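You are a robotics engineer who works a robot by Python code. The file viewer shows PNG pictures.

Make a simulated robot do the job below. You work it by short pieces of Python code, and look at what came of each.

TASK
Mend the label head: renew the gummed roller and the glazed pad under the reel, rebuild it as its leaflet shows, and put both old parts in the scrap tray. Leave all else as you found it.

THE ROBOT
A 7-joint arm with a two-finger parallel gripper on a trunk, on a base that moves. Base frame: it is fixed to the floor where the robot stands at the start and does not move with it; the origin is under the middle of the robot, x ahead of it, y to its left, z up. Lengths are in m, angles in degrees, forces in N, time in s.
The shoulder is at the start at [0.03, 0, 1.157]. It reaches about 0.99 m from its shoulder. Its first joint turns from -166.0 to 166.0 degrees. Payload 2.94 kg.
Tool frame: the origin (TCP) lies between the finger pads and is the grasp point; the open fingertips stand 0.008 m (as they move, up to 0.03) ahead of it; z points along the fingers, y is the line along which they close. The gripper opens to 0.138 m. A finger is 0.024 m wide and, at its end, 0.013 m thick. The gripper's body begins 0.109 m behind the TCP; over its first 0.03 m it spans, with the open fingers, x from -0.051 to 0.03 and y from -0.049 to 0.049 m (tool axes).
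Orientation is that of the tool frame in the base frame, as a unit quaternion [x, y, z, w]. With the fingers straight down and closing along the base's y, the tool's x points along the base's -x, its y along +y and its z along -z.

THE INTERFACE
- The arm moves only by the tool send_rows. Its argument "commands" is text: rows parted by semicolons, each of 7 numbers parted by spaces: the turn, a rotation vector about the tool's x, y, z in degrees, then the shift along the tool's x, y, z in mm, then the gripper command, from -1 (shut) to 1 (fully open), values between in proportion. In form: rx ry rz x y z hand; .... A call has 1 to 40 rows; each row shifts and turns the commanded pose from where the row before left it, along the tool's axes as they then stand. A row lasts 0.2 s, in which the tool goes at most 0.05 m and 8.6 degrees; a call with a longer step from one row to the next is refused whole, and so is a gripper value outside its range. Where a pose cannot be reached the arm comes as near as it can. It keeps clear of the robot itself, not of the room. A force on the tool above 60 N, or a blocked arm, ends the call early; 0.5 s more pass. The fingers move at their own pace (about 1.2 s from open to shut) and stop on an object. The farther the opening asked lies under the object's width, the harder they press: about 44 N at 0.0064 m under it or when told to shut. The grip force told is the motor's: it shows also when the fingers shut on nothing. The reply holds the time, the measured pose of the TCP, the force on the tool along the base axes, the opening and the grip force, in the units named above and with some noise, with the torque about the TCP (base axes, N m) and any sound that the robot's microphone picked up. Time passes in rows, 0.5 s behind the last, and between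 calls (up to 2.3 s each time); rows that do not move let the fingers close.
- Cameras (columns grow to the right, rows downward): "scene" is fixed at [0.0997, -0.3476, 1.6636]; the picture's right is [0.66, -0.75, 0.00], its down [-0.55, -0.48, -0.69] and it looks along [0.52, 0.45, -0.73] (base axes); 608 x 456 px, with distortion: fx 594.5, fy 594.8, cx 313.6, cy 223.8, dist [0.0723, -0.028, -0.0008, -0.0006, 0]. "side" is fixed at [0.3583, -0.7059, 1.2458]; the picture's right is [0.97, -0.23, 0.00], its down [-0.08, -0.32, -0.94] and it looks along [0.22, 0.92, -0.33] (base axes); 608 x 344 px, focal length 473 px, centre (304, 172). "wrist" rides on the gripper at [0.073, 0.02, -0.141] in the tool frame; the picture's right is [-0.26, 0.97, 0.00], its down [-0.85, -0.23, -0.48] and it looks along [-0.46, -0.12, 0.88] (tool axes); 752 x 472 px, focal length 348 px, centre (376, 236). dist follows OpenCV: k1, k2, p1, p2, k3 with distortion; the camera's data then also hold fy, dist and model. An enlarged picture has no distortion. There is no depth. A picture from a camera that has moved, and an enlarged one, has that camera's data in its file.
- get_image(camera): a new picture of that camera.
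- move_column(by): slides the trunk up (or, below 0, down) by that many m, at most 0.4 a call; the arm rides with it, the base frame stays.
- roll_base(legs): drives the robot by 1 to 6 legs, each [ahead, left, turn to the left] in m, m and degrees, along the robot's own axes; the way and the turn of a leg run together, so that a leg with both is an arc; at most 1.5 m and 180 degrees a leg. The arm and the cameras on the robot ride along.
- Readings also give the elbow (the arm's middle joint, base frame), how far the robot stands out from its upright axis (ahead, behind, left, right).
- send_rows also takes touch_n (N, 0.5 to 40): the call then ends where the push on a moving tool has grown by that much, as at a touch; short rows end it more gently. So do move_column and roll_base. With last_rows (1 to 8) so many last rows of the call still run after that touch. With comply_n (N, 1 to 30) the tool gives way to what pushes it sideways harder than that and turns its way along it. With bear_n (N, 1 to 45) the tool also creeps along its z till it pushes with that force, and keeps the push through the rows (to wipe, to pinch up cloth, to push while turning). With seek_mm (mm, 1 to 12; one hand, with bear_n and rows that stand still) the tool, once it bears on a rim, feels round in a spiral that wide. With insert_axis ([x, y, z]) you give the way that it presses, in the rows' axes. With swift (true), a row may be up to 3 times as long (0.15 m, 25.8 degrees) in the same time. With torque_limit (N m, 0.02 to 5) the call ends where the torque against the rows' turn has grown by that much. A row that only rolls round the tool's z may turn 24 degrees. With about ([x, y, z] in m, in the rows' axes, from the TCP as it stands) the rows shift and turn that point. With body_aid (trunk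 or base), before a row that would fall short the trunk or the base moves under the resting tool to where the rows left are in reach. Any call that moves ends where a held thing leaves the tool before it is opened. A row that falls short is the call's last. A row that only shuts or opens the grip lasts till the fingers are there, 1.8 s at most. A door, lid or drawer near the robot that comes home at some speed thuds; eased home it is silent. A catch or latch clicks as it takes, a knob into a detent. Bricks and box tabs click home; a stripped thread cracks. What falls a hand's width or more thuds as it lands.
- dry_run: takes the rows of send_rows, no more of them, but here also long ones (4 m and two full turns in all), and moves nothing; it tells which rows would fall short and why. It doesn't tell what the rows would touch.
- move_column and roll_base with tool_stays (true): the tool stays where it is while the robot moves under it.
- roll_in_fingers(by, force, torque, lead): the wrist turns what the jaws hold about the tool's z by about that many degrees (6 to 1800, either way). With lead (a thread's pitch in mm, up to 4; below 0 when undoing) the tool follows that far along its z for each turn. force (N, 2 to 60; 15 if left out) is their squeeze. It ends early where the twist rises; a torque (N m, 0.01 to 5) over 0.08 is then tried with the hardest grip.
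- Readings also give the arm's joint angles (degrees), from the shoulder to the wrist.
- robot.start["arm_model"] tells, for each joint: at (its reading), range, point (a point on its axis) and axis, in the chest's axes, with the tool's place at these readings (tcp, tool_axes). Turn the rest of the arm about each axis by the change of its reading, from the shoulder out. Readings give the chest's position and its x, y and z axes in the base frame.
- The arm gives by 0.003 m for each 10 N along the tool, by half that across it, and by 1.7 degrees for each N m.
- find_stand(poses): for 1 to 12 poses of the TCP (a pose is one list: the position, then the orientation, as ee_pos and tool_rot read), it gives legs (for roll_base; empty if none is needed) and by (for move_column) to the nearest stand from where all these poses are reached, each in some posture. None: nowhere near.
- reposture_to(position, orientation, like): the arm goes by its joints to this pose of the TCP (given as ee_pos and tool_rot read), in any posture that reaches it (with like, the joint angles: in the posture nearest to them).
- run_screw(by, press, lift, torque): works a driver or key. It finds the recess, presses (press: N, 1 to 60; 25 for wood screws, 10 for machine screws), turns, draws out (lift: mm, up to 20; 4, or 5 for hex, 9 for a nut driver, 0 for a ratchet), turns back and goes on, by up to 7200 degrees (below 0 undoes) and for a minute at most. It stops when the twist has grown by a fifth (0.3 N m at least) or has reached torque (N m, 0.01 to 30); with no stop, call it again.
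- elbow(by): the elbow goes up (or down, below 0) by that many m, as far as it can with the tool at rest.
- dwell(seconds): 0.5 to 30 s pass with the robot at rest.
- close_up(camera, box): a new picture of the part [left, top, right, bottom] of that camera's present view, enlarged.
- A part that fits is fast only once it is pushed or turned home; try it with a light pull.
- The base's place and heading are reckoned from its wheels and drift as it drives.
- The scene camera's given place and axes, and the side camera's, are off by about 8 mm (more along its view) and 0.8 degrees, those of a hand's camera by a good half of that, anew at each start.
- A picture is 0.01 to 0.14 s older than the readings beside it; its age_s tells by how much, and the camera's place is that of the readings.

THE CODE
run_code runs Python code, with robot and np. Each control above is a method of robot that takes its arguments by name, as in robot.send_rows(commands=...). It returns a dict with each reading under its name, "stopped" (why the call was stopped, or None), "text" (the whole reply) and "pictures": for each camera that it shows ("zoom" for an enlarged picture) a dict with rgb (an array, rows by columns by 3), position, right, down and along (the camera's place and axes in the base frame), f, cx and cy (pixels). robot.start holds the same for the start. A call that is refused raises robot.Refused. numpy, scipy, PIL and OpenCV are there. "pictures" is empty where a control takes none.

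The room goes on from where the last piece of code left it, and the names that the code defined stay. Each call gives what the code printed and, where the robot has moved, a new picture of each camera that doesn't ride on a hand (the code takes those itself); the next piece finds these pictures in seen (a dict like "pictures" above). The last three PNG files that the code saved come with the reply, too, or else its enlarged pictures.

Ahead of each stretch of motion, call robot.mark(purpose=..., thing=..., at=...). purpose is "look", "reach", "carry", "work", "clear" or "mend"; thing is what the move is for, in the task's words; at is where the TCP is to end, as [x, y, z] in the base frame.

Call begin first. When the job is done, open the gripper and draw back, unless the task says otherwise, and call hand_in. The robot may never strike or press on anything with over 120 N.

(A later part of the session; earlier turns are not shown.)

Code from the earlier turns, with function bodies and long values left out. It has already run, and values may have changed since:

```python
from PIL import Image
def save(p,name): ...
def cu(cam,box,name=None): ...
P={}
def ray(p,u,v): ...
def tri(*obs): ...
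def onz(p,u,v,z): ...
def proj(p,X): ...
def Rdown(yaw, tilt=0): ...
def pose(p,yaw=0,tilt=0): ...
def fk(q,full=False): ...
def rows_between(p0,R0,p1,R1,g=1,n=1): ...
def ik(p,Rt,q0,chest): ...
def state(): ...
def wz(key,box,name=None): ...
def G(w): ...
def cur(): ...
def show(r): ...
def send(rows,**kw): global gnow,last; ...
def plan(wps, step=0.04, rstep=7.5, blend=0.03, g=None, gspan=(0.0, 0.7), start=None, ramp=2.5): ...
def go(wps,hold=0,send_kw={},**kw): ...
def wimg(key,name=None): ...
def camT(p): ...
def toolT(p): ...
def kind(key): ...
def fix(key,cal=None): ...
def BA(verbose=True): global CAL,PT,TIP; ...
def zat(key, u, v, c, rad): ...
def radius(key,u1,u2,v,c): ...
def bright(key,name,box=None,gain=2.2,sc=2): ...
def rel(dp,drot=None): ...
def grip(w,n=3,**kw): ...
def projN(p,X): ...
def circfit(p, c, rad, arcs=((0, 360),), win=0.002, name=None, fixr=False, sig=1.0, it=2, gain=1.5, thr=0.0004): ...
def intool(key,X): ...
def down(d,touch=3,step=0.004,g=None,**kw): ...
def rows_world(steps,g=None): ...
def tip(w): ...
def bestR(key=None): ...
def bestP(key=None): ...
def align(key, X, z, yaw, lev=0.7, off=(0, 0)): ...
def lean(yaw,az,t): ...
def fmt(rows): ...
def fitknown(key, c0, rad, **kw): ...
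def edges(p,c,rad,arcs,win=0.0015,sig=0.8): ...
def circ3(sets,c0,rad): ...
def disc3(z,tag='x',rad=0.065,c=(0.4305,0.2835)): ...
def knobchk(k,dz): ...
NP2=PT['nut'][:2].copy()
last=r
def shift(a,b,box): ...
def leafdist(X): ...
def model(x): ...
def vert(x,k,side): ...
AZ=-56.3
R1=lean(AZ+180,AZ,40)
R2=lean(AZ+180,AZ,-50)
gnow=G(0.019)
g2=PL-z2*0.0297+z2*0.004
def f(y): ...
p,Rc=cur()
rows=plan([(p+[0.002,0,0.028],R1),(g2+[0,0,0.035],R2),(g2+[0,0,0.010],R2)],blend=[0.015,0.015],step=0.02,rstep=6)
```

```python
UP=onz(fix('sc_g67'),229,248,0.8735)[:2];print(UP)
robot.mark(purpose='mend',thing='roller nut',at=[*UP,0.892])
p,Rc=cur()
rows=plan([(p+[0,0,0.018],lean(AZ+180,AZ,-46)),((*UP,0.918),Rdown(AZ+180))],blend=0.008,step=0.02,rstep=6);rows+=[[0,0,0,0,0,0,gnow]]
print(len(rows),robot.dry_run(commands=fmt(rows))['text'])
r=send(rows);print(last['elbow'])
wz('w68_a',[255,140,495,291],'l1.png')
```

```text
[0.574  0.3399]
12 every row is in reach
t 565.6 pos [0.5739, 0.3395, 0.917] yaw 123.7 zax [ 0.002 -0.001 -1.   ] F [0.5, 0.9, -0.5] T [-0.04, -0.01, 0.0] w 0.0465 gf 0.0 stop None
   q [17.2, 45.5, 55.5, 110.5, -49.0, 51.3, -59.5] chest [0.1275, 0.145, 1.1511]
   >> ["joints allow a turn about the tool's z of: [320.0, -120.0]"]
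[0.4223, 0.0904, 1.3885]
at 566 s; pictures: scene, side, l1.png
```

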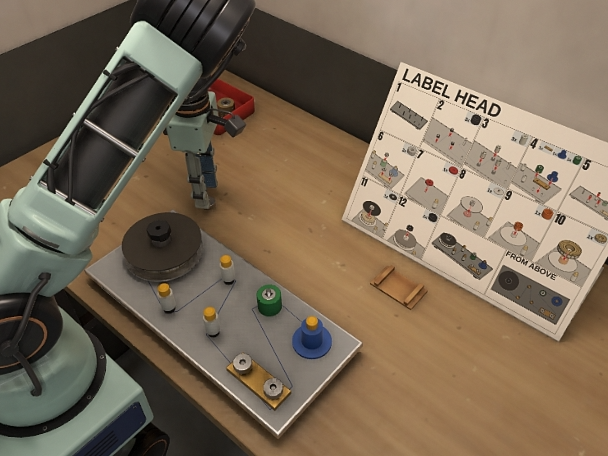

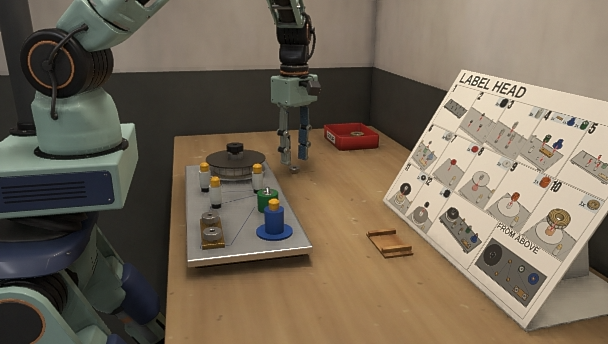

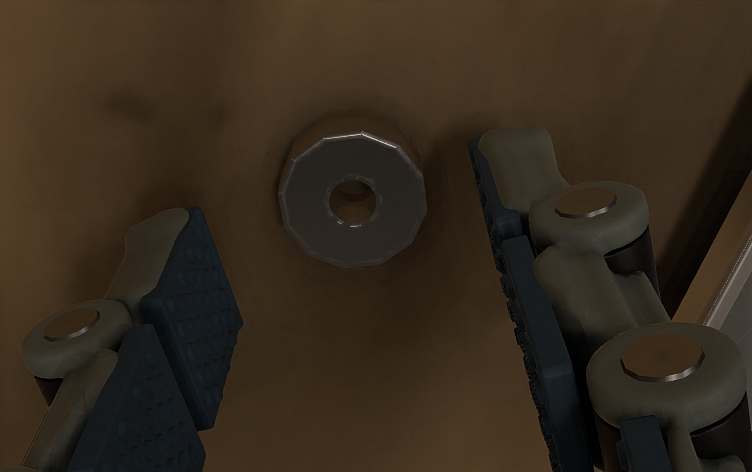

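```python
w=fix('w68_a');V=np.array([onz(w,u,v,0.8735) for u,v in [(293,159),(323,137),(362,133),(398,147),(422,177),(426,213),(412,245),(382,265),(344,268),(308,254),(284,225),(279,191)]])
c=V.mean(0);print(c,np.linalg.norm(V-c,axis=1).mean(),intool('w68_a',c)*1000)
a0=np.degrees(np.angle(np.mean(np.exp(12j*np.arctan2(*(V-c)[:,1::-1].T)))))/12
yaw=124+((a0+15-124)+15)%30-15;print(a0,yaw)
st,gl=align('w68_a',c,0.8912,yaw);print(st[0],gl[0],st[1].as_matrix()[:,2])
r=go([gl],start=st,step=0.014,g=G(0.037))
r=send([[0,0,0,0,0,0,g_] for g_ in (G(0.028),G(0.019),-1,-1)])
wz('w69_a',[255,140,495,291],'l1.png')
ch,rad,n,m=circfit(fix('w69_a'),c,0.0045,win=0.002);o=intool('w69_a',ch);print('hole in tool',o*1000,rad,n,m)
robot.mark(purpose='carry',thing='roller nut',at=[*NP2,0.961])
p,Rc=cur();YN=135
T=np.array([0.4688,0.0716])-Rdown(YN).apply([o[0],o[1],0])[:2];print(T)
wps=[((p[0],p[1]-0.005,0.925),Rdown(yaw)),((0.56,0.12,0.98),Rdown(YN)),((*T,0.99),Rdown(YN)),((*T,0.969),Rdown(YN))]
r=go(wps,blend=[0.02,0.05,0.015],hold=1,step=0.022,ramp=3.5,start=(bestP('w69_a'),bestR('w69_a')))
wz('w70_a',[255,140,495,291],'l1.png');P['sd_g70']=cu('side',[220,162,320,219],'l2.png');P['sc_g70']=cu('scene',[225,255,325,330],'l3.png')
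```

```text
[0.5751 0.3402 0.8735] 0.013734413958181245 [-0.2819  0.1569 43.9177]
10.7456259230726 115.7456259230726
[0.5746 0.3398 0.9172] [0.5744 0.3399 0.8912] [ 0.003  -0.0006 -1.    ]
t 567.3 pos [0.5744, 0.3402, 0.8912] yaw 116.0 zax [-0.002 -0.003 -1.   ] F [0.3, 0.3, 0.0] T [0.05, 0.03, -0.03] w 0.0369 gf 0.1 stop None
   q [14.8, 47.8, 52.1, 110.2, -50.9, 49.1, -50.7] chest [0.1275, 0.1449, 1.151]
   >> ["joints allow a turn about the tool's z of: [310.0, -130.0]"]
t 568.9 pos [0.5744, 0.3402, 0.8911] yaw 116.0 zax [-0.002 -0.003 -1.   ] F [-0.4, 0.1, -0.7] T [-0.02, 0.02, 0.0] w 0.0267 gf 42.7 stop None
   q [14.8, 47.8, 52.1, 110.3, -50.9, 49.1, -50.7] chest [0.1276, 0.1449, 1.151]
   >> ['mean force: [-0.06, 0.2, -0.18]', "joints allow a turn about the tool's z of: [310.0, -130.0]"]
hole in tool [-0.5044  0.0365 17.816 ] 0.0043260971531860985 109 120
[0.4692 0.0713]
t 573.3 pos [0.4683, 0.0707, 0.9667] yaw 135.0 zax [-0.004  0.002 -1.   ] F [-0.4, 0.6, -0.3] T [0.0, -0.04, -0.02] w 0.0267 gf 42.7 stop None
   q [82.9, 31.6, 80.4, 135.5, -43.7, 48.1, -106.3] chest [0.1276, 0.1449, 1.1511]
   >> ["joints allow a turn about the tool's z of: [320.0, -90.0]"]
at 573 s; pictures: scene, side, l1.png, l2.png, l3.png
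```

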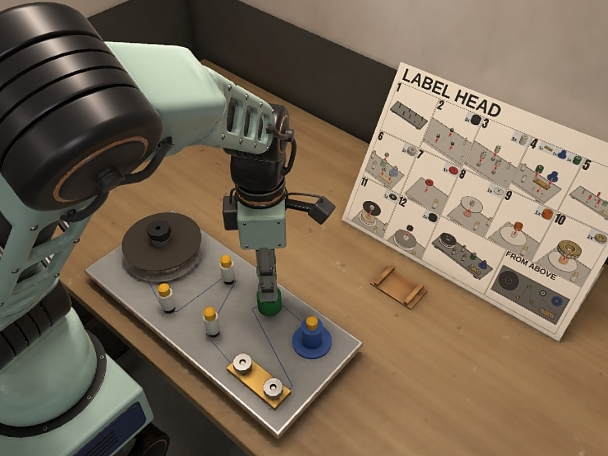

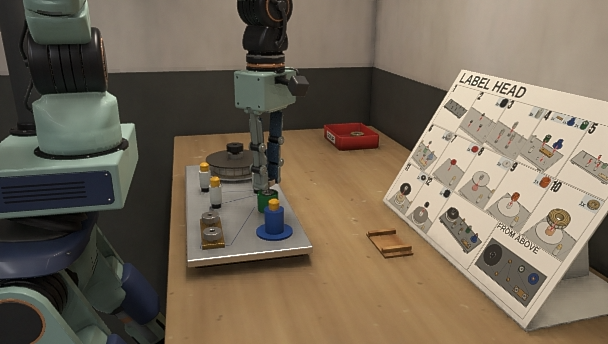

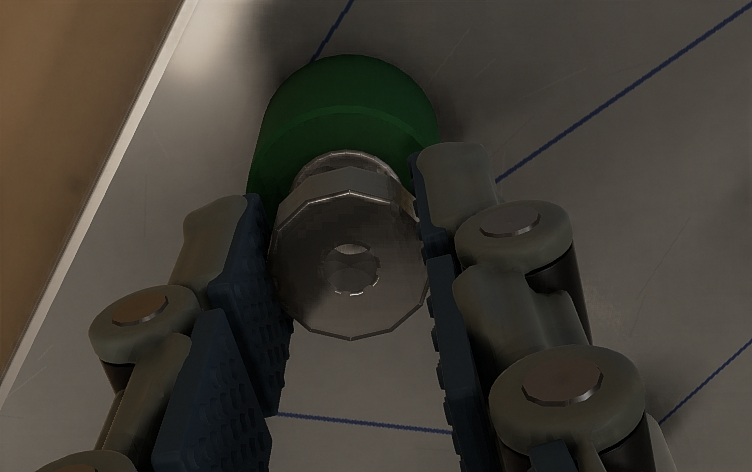

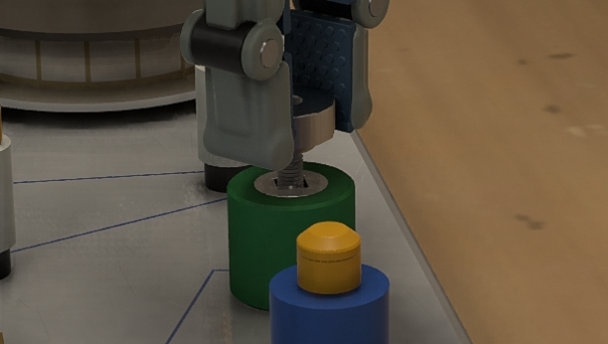

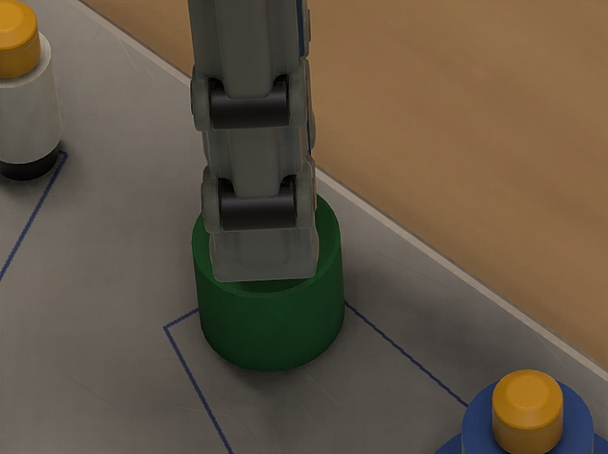

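```python
w=fix('w70_a');tt,M=toolT(P['w70_a']);print(tt,M[:,2])
az=135+180
ci,rad,n,m=circfit(w,[*NP2,0.9222],0.0108,arcs=((az-62,az+35),),fixr=True,win=0.002,name='l1.png');print('insert',ci,n,m)
cbm,rad,n,m=circfit(w,[*NP2,0.8902],0.019,arcs=((az-70,az+45),),fixr=True,win=0.002);print('roller foot',cbm,n,m)
ch=tt+M@o;print('nut hole',ch,'collar',tt+M@(o+[0,0,0.014]))
c0=np.array([0.469,0.0718,0.9222])
print('roller by fixed cams',circ3([(fix('sc_g58'),edges(fix('sc_g58'),c0,0.0108,((-180,20),(60,180)),win=0.001)),(fix('sd_g58'),edges(fix('sd_g58'),c0,0.0108,((-180,50),(130,180)),win=0.002))],c0,0.0108))
```

```text
[0.4684 0.0708 0.9668] [-0.0013  0.0024 -1.    ]
insert [0.4686 0.0723 0.9222] 33 33
roller foot [0.4687 0.072  0.8902] 38 39
nut hole [0.468  0.0711 0.949 ] collar [0.4679 0.0712 0.935 ]
roller by fixed cams (array([ 0.4691,  0.0722,  0.9224,  0.0057, -0.0412,  0.0105]), 0.00011607092253605977)
at 573 s; pictures: l1.png
```

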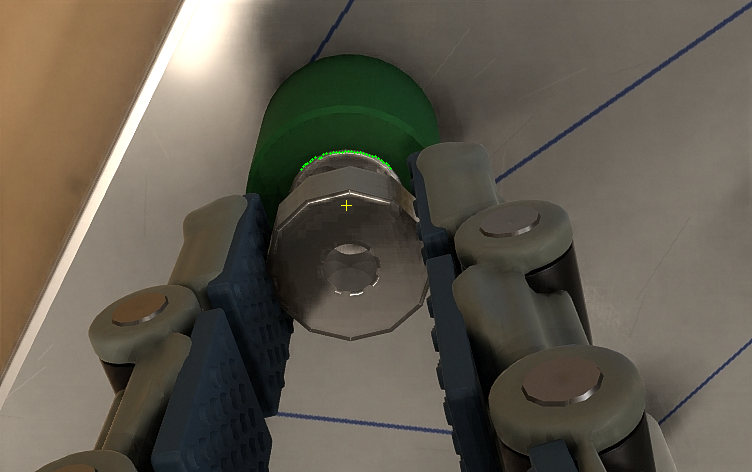

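```python
r=send(rows_world([[0.0007,0.0006,-0.0005]]+[[0,0,-0.002]]*6),touch_n=4)
wz('w71_a',[255,140,495,291],'l1.png');P['sd_g71']=cu('side',[220,162,320,219],'l2.png')
```

```text
t 575.1 pos [0.4688, 0.07, 0.9596] yaw 135.0 zax [-0.004  0.002 -1.   ] F [-1.2, -0.5, 0.0] T [-0.02, -0.04, 0.01] w 0.0267 gf 42.7 stop stopped in row 7: the force on the tool changed by as much as was asked; the commanded pose now lies on the row's line, as far along as the tool got
   q [81.3, 32.0, 78.4, 135.8, -44.9, 47.1, -105.4] chest [0.1276, 0.1449, 1.151]
   >> ["joints allow a turn about the tool's z of: [320.0, -90.0]", "stopped in row 7: the force on the tool changed by as much as was asked; the commanded pose now lies on the row's line, as far along as the tool got"]
at 575 s; pictures: scene, side, l1.png, l2.png
```

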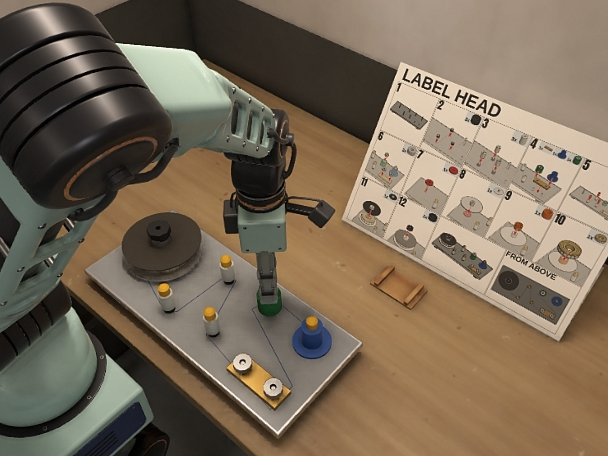

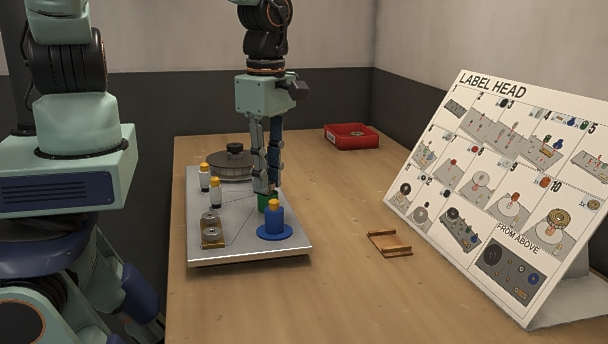

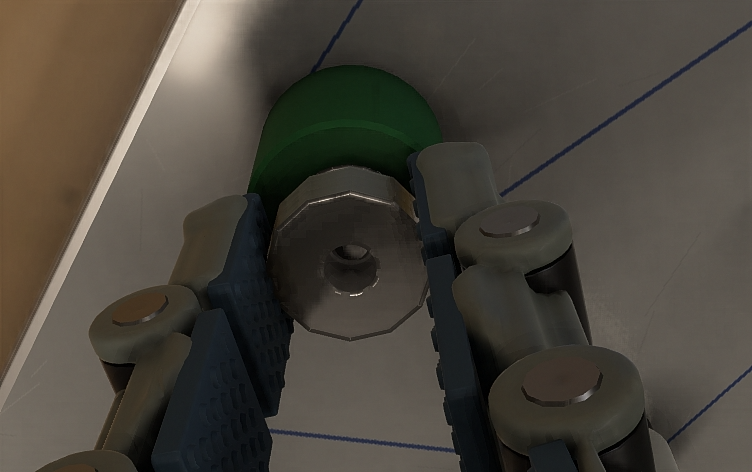

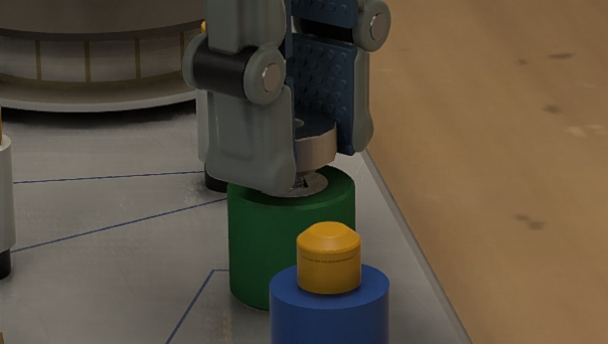

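```python
robot.mark(purpose='work',thing='roller nut',at=[*NP2,0.956])
v=cur()[1].inv().apply([0,0.0005,0])*1000
rows=[[0,0,0,v[0],v[1],0,gnow]]+[[0,0,a,0,0,0,gnow] for a in [6,12]+[18]*12+[6]]
r=send(rows,bear_n=5,torque_limit=0.3)
wz('w72_a',[255,140,495,291],'l1.png');P['sd_g72']=cu('side',[220,162,320,219],'l2.png')
```

```text
t 578.7 pos [0.4676, 0.0718, 0.9581] yaw -105.1 zax [-0.001  0.002 -1.   ] F [-1.4, -1.9, 5.9] T [-0.06, 0.05, 0.03] w 0.0261 gf 38.8 stop None
   q [34.0, 10.4, 21.8, 136.1, -6.7, 34.4, 98.2] chest [0.1271, 0.1448, 1.1512]
   >> ["joints allow a turn about the tool's z of: [80.0, -330.0]"]
at 579 s; pictures: scene, side, l1.png, l2.png
```

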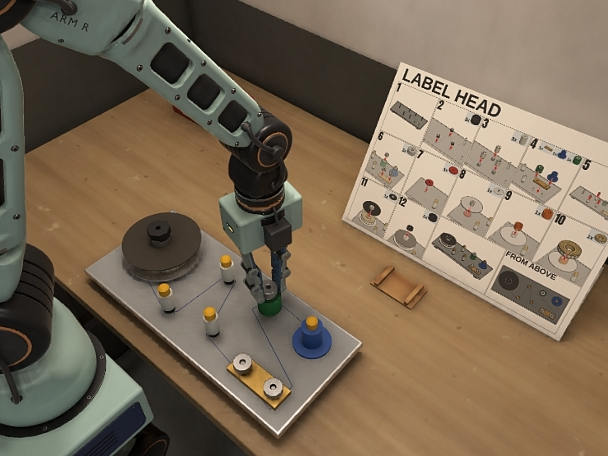

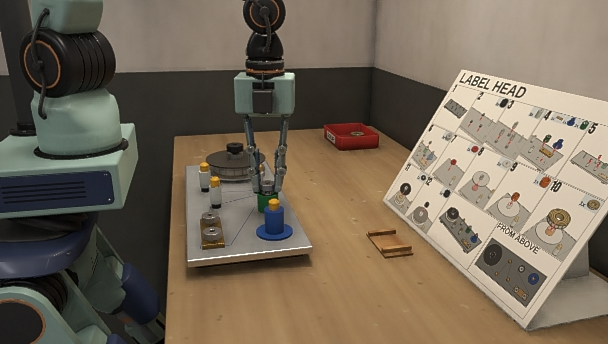

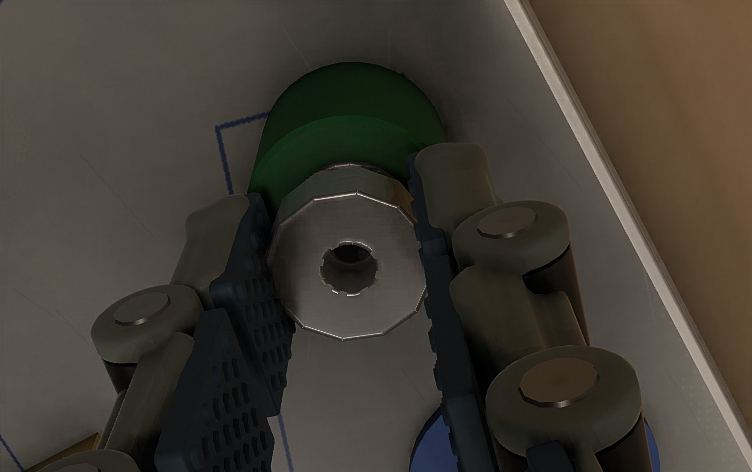

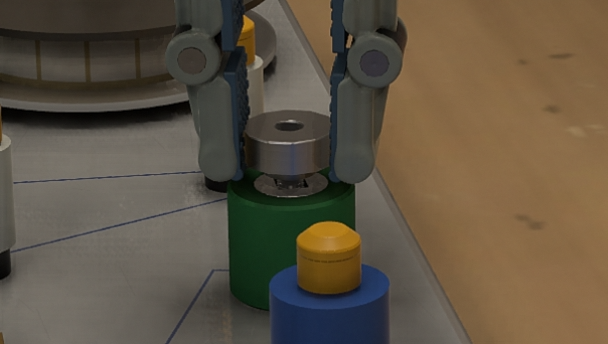

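```python
r=send(rows_world([[-0.0002,-0.0003,0.0015]],g=G(0.036))+rows_world([[0,0,0.0018]],g=G(0.036)))
r=robot.roll_in_fingers(by=1440,force=20,torque=0.55,lead=1.25);last=r;show(r);gnow=G(r['width'])
wz('w73_a',[255,140,495,291],'l1.png');P['sd_g73']=cu('side',[220,162,320,219],'l2.png')
```

```text
t 579.6 pos [0.4672, 0.0708, 0.9589] yaw -105.3 zax [ 0.002  0.001 -1.   ] F [-0.2, -0.9, 0.2] T [-0.04, -0.01, 0.01] w 0.0356 gf 0.0 stop None
   q [34.0, 10.1, 21.8, 136.1, -6.5, 34.6, 98.2] chest [0.1276, 0.1449, 1.1511]
   >> ["joints allow a turn about the tool's z of: [80.0, -330.0]"]
t 643.3 pos [0.4678, 0.072, 0.9561] yaw -165.4 zax [-0.006 -0.015 -1.   ] F [0.8, 0.8, -0.6] T [-0.05, 0.02, -0.02] w 0.0388 gf 0.0 stop None
   q [-7.4, 10.8, -21.4, 136.1, 5.4, 34.1, 147.5] chest [0.1276, 0.1449, 1.1511]
   >> ['mean force: [0.14, 0.37, -0.08]', 'fingers rolled: 1140.0', 'strokes: 7']
at 643 s; pictures: scene, side, l1.png, l2.png
```

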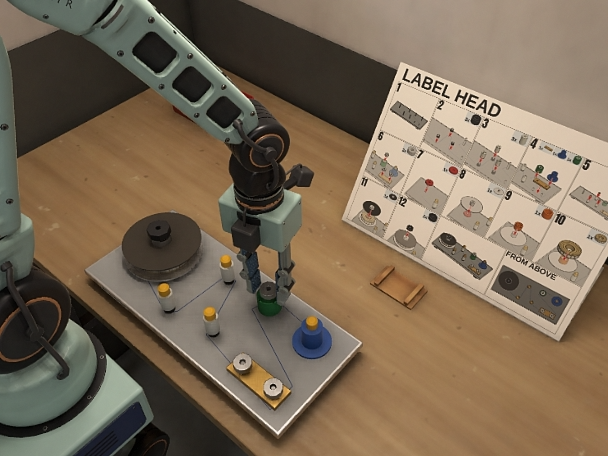

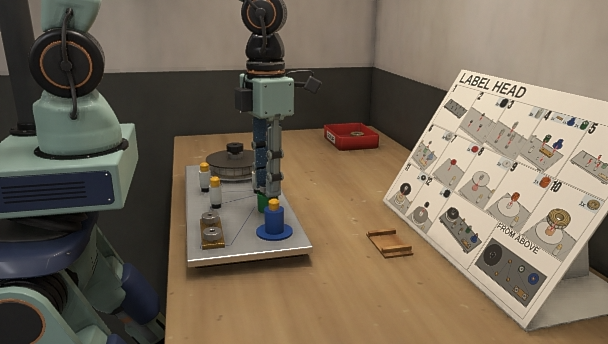

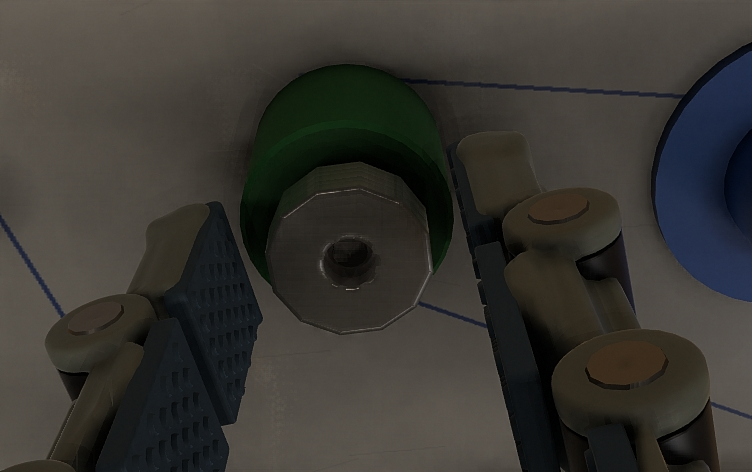

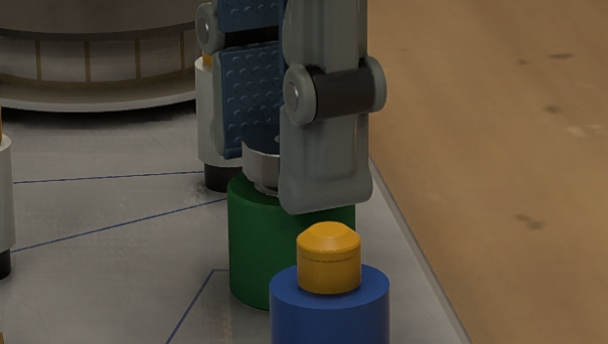

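```python
r=robot.roll_in_fingers(by=450,force=20,torque=0.55,lead=1.25);last=r;show(r);gnow=G(r['width'])
wz('w74_a',[255,140,495,291],'l1.png');P['sd_g74']=cu('side',[220,162,320,219],'l2.png')
```

```text
t 656.3 pos [0.468, 0.0718, 0.9565] yaw -175.2 zax [-0.006 -0.006 -1.   ] F [0.0, -0.1, -0.6] T [0.0, 0.03, -0.01] w 0.0391 gf 0.1 stop the twist at the wrist rose to the torque asked for
   q [-43.6, 19.9, -62.6, 135.9, 28.5, 38.4, 134.8] chest [0.1276, 0.1449, 1.1511]
   >> ['mean force: [-0.04, 0.26, 0.0]', 'fingers rolled: 56.0', 'strokes: 2', 'stopped: the twist at the wrist rose to the torque asked for']
at 656 s; pictures: scene, side, l1.png, l2.png
```

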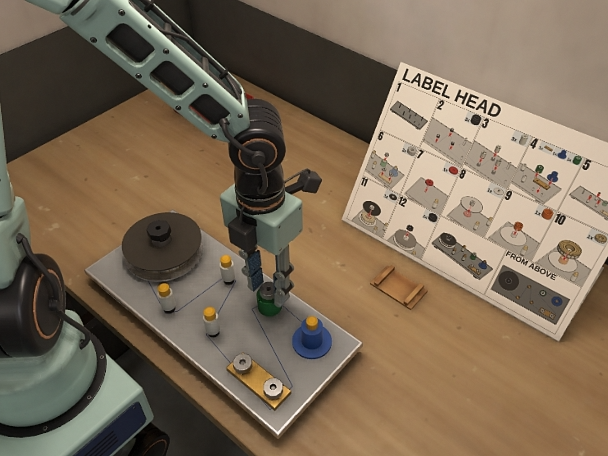

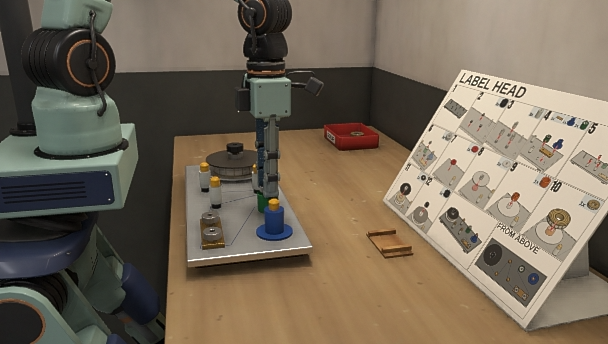

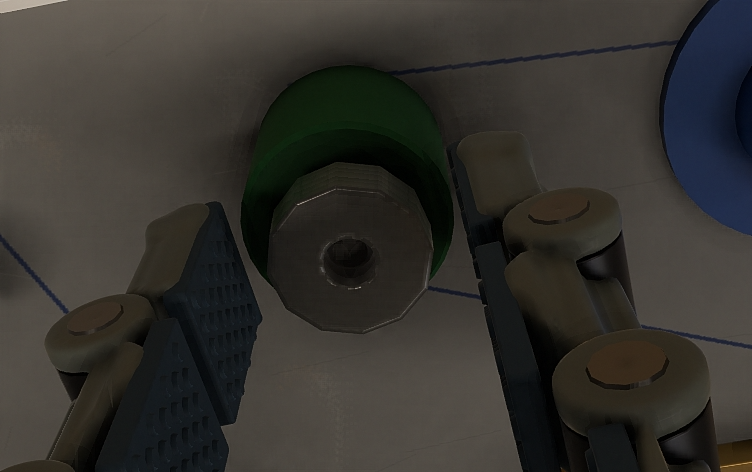

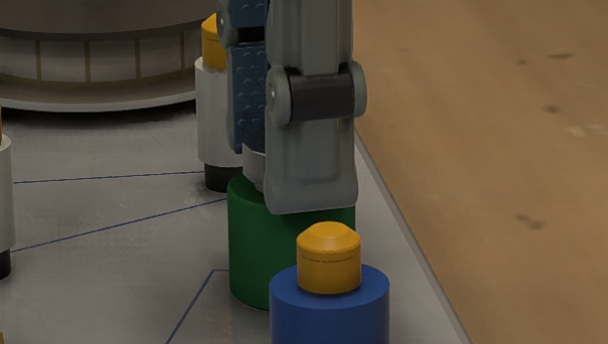

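```python
p,Rc=cur()
robot.mark(purpose='clear',thing='roller nut',at=[float(p[0]),float(p[1]),1.10])
r=go([((p[0],p[1],1.10),Rc)],g=1.0,gspan=(0.35,1.0),hold=3,step=0.03)
def pair(k,cam,box,name):
    z=cu(cam,box);a=np.asarray(P[k]['rgb']);b=np.asarray(z['rgb']);return np.concatenate([a,b],1)
A=np.concatenate([pair('sd_roll','side',[220,172,320,229],''),pair('sd_reel','side',[190,135,290,192],'')],0)
Image.fromarray(np.clip(A*1.3,0,255).astype(np.uint8)).save('l1.png')
A=np.concatenate([pair('sc_roll','scene',[225,265,325,340],''),pair('sc_tray','scene',[160,60,270,140],'')],0)
Image.fromarray(A.astype(np.uint8)).save('l2.png')
wimg('wend','l3.png');
```

```text
t 659.3 pos [0.4695, 0.072, 1.0994] yaw -175.2 zax [-0.008 -0.006 -1.   ] F [0.2, -0.2, 0.3] T [-0.04, -0.01, -0.03] w 0.1384 gf 0.1 stop None
   q [-79.6, 27.1, -109.6, 124.7, 27.2, 67.8, 132.2] chest [0.1275, 0.1449, 1.1513]
   >> ['mean force: [-0.02, 0.18, 0.14]', "joints allow a turn about the tool's z of: [80.0, 0.0]"]
at 659 s; pictures: scene, side, l1.png, l2.png, l3.png
```

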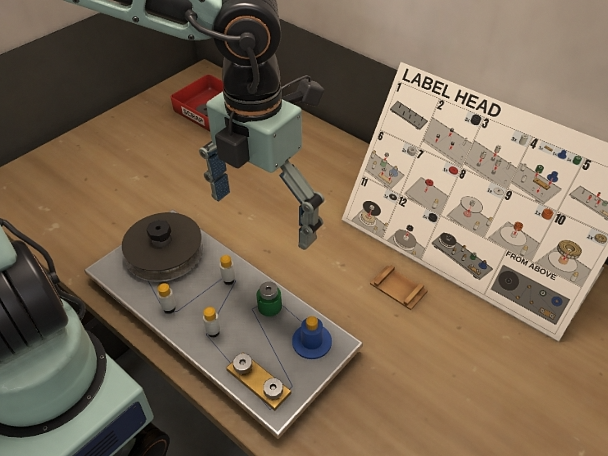

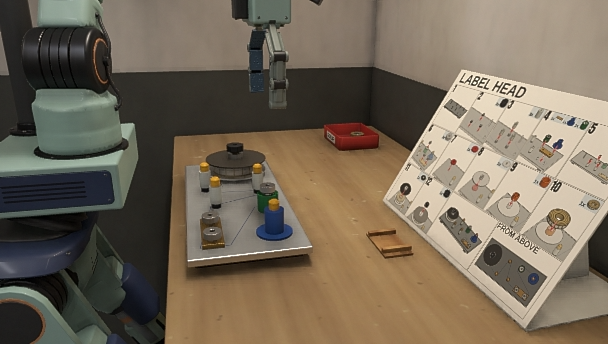

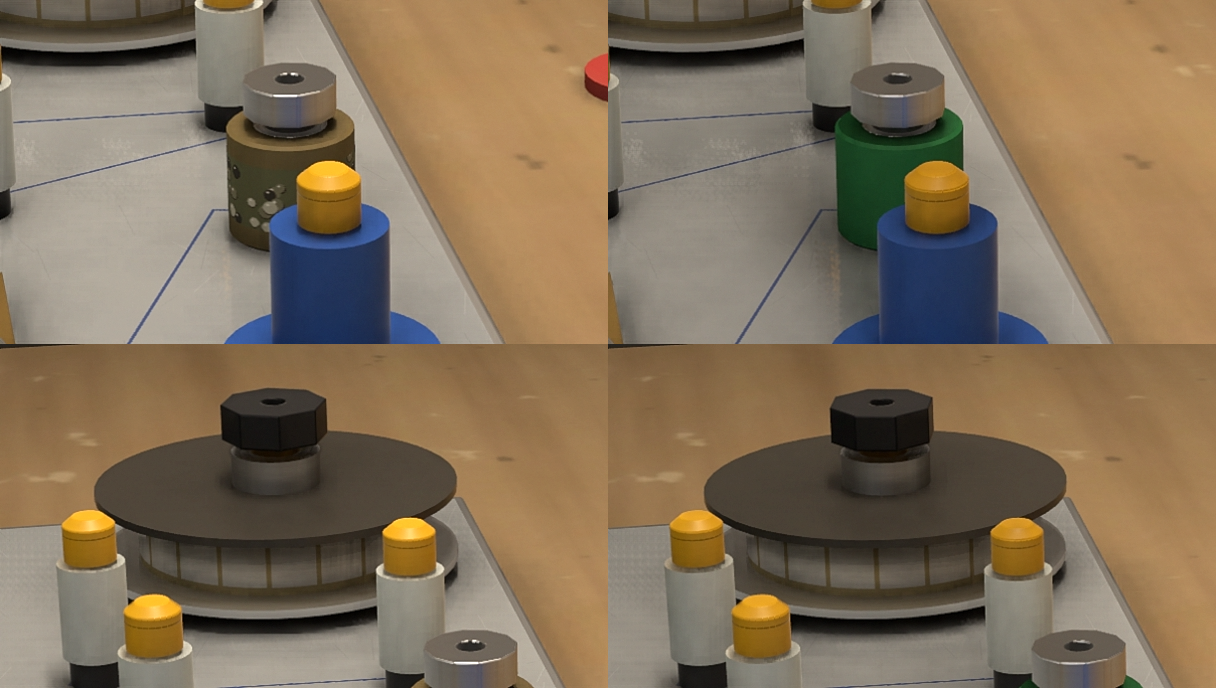

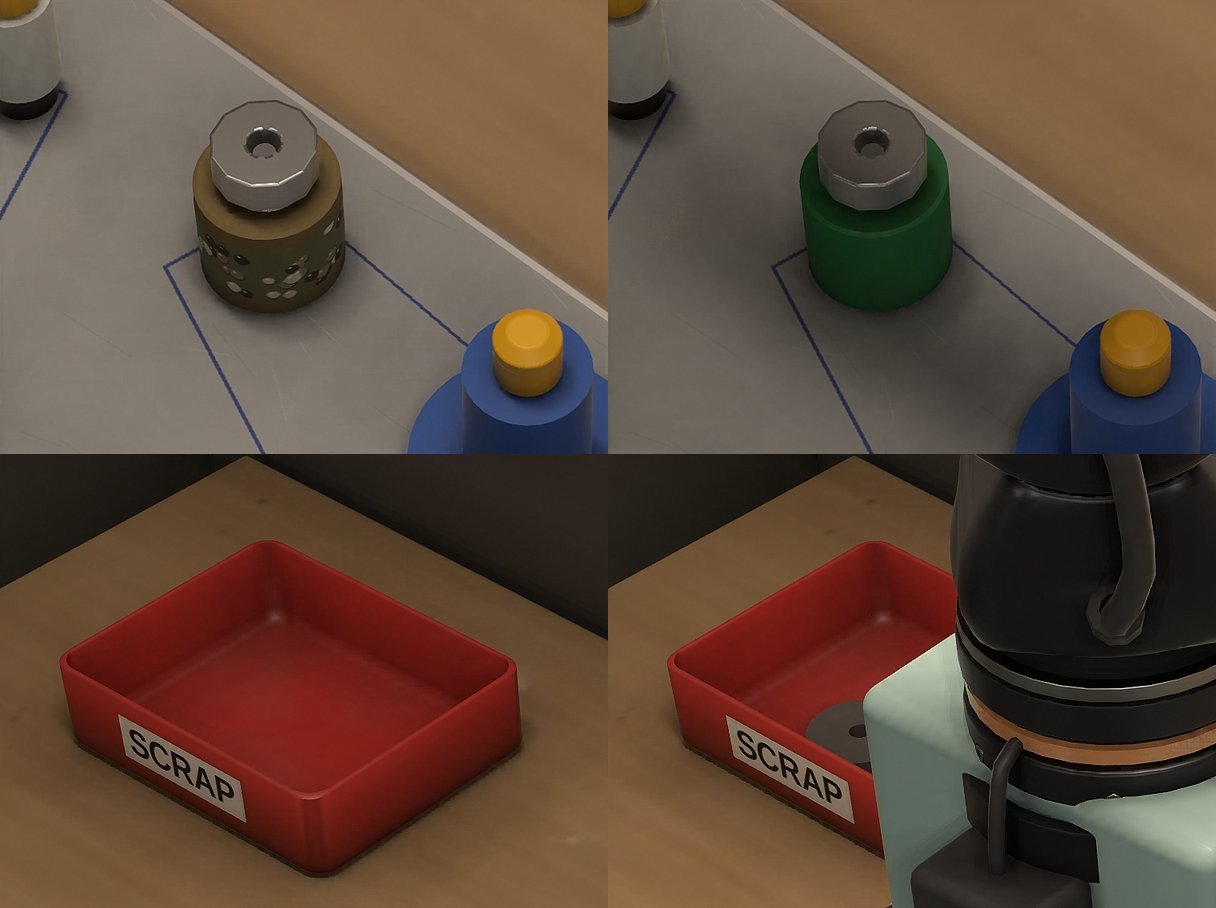

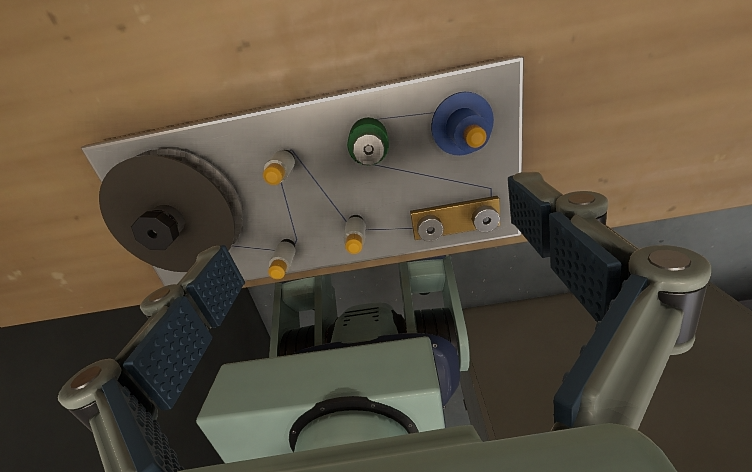

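Request:
hand_in()

```text
Handed in.
```

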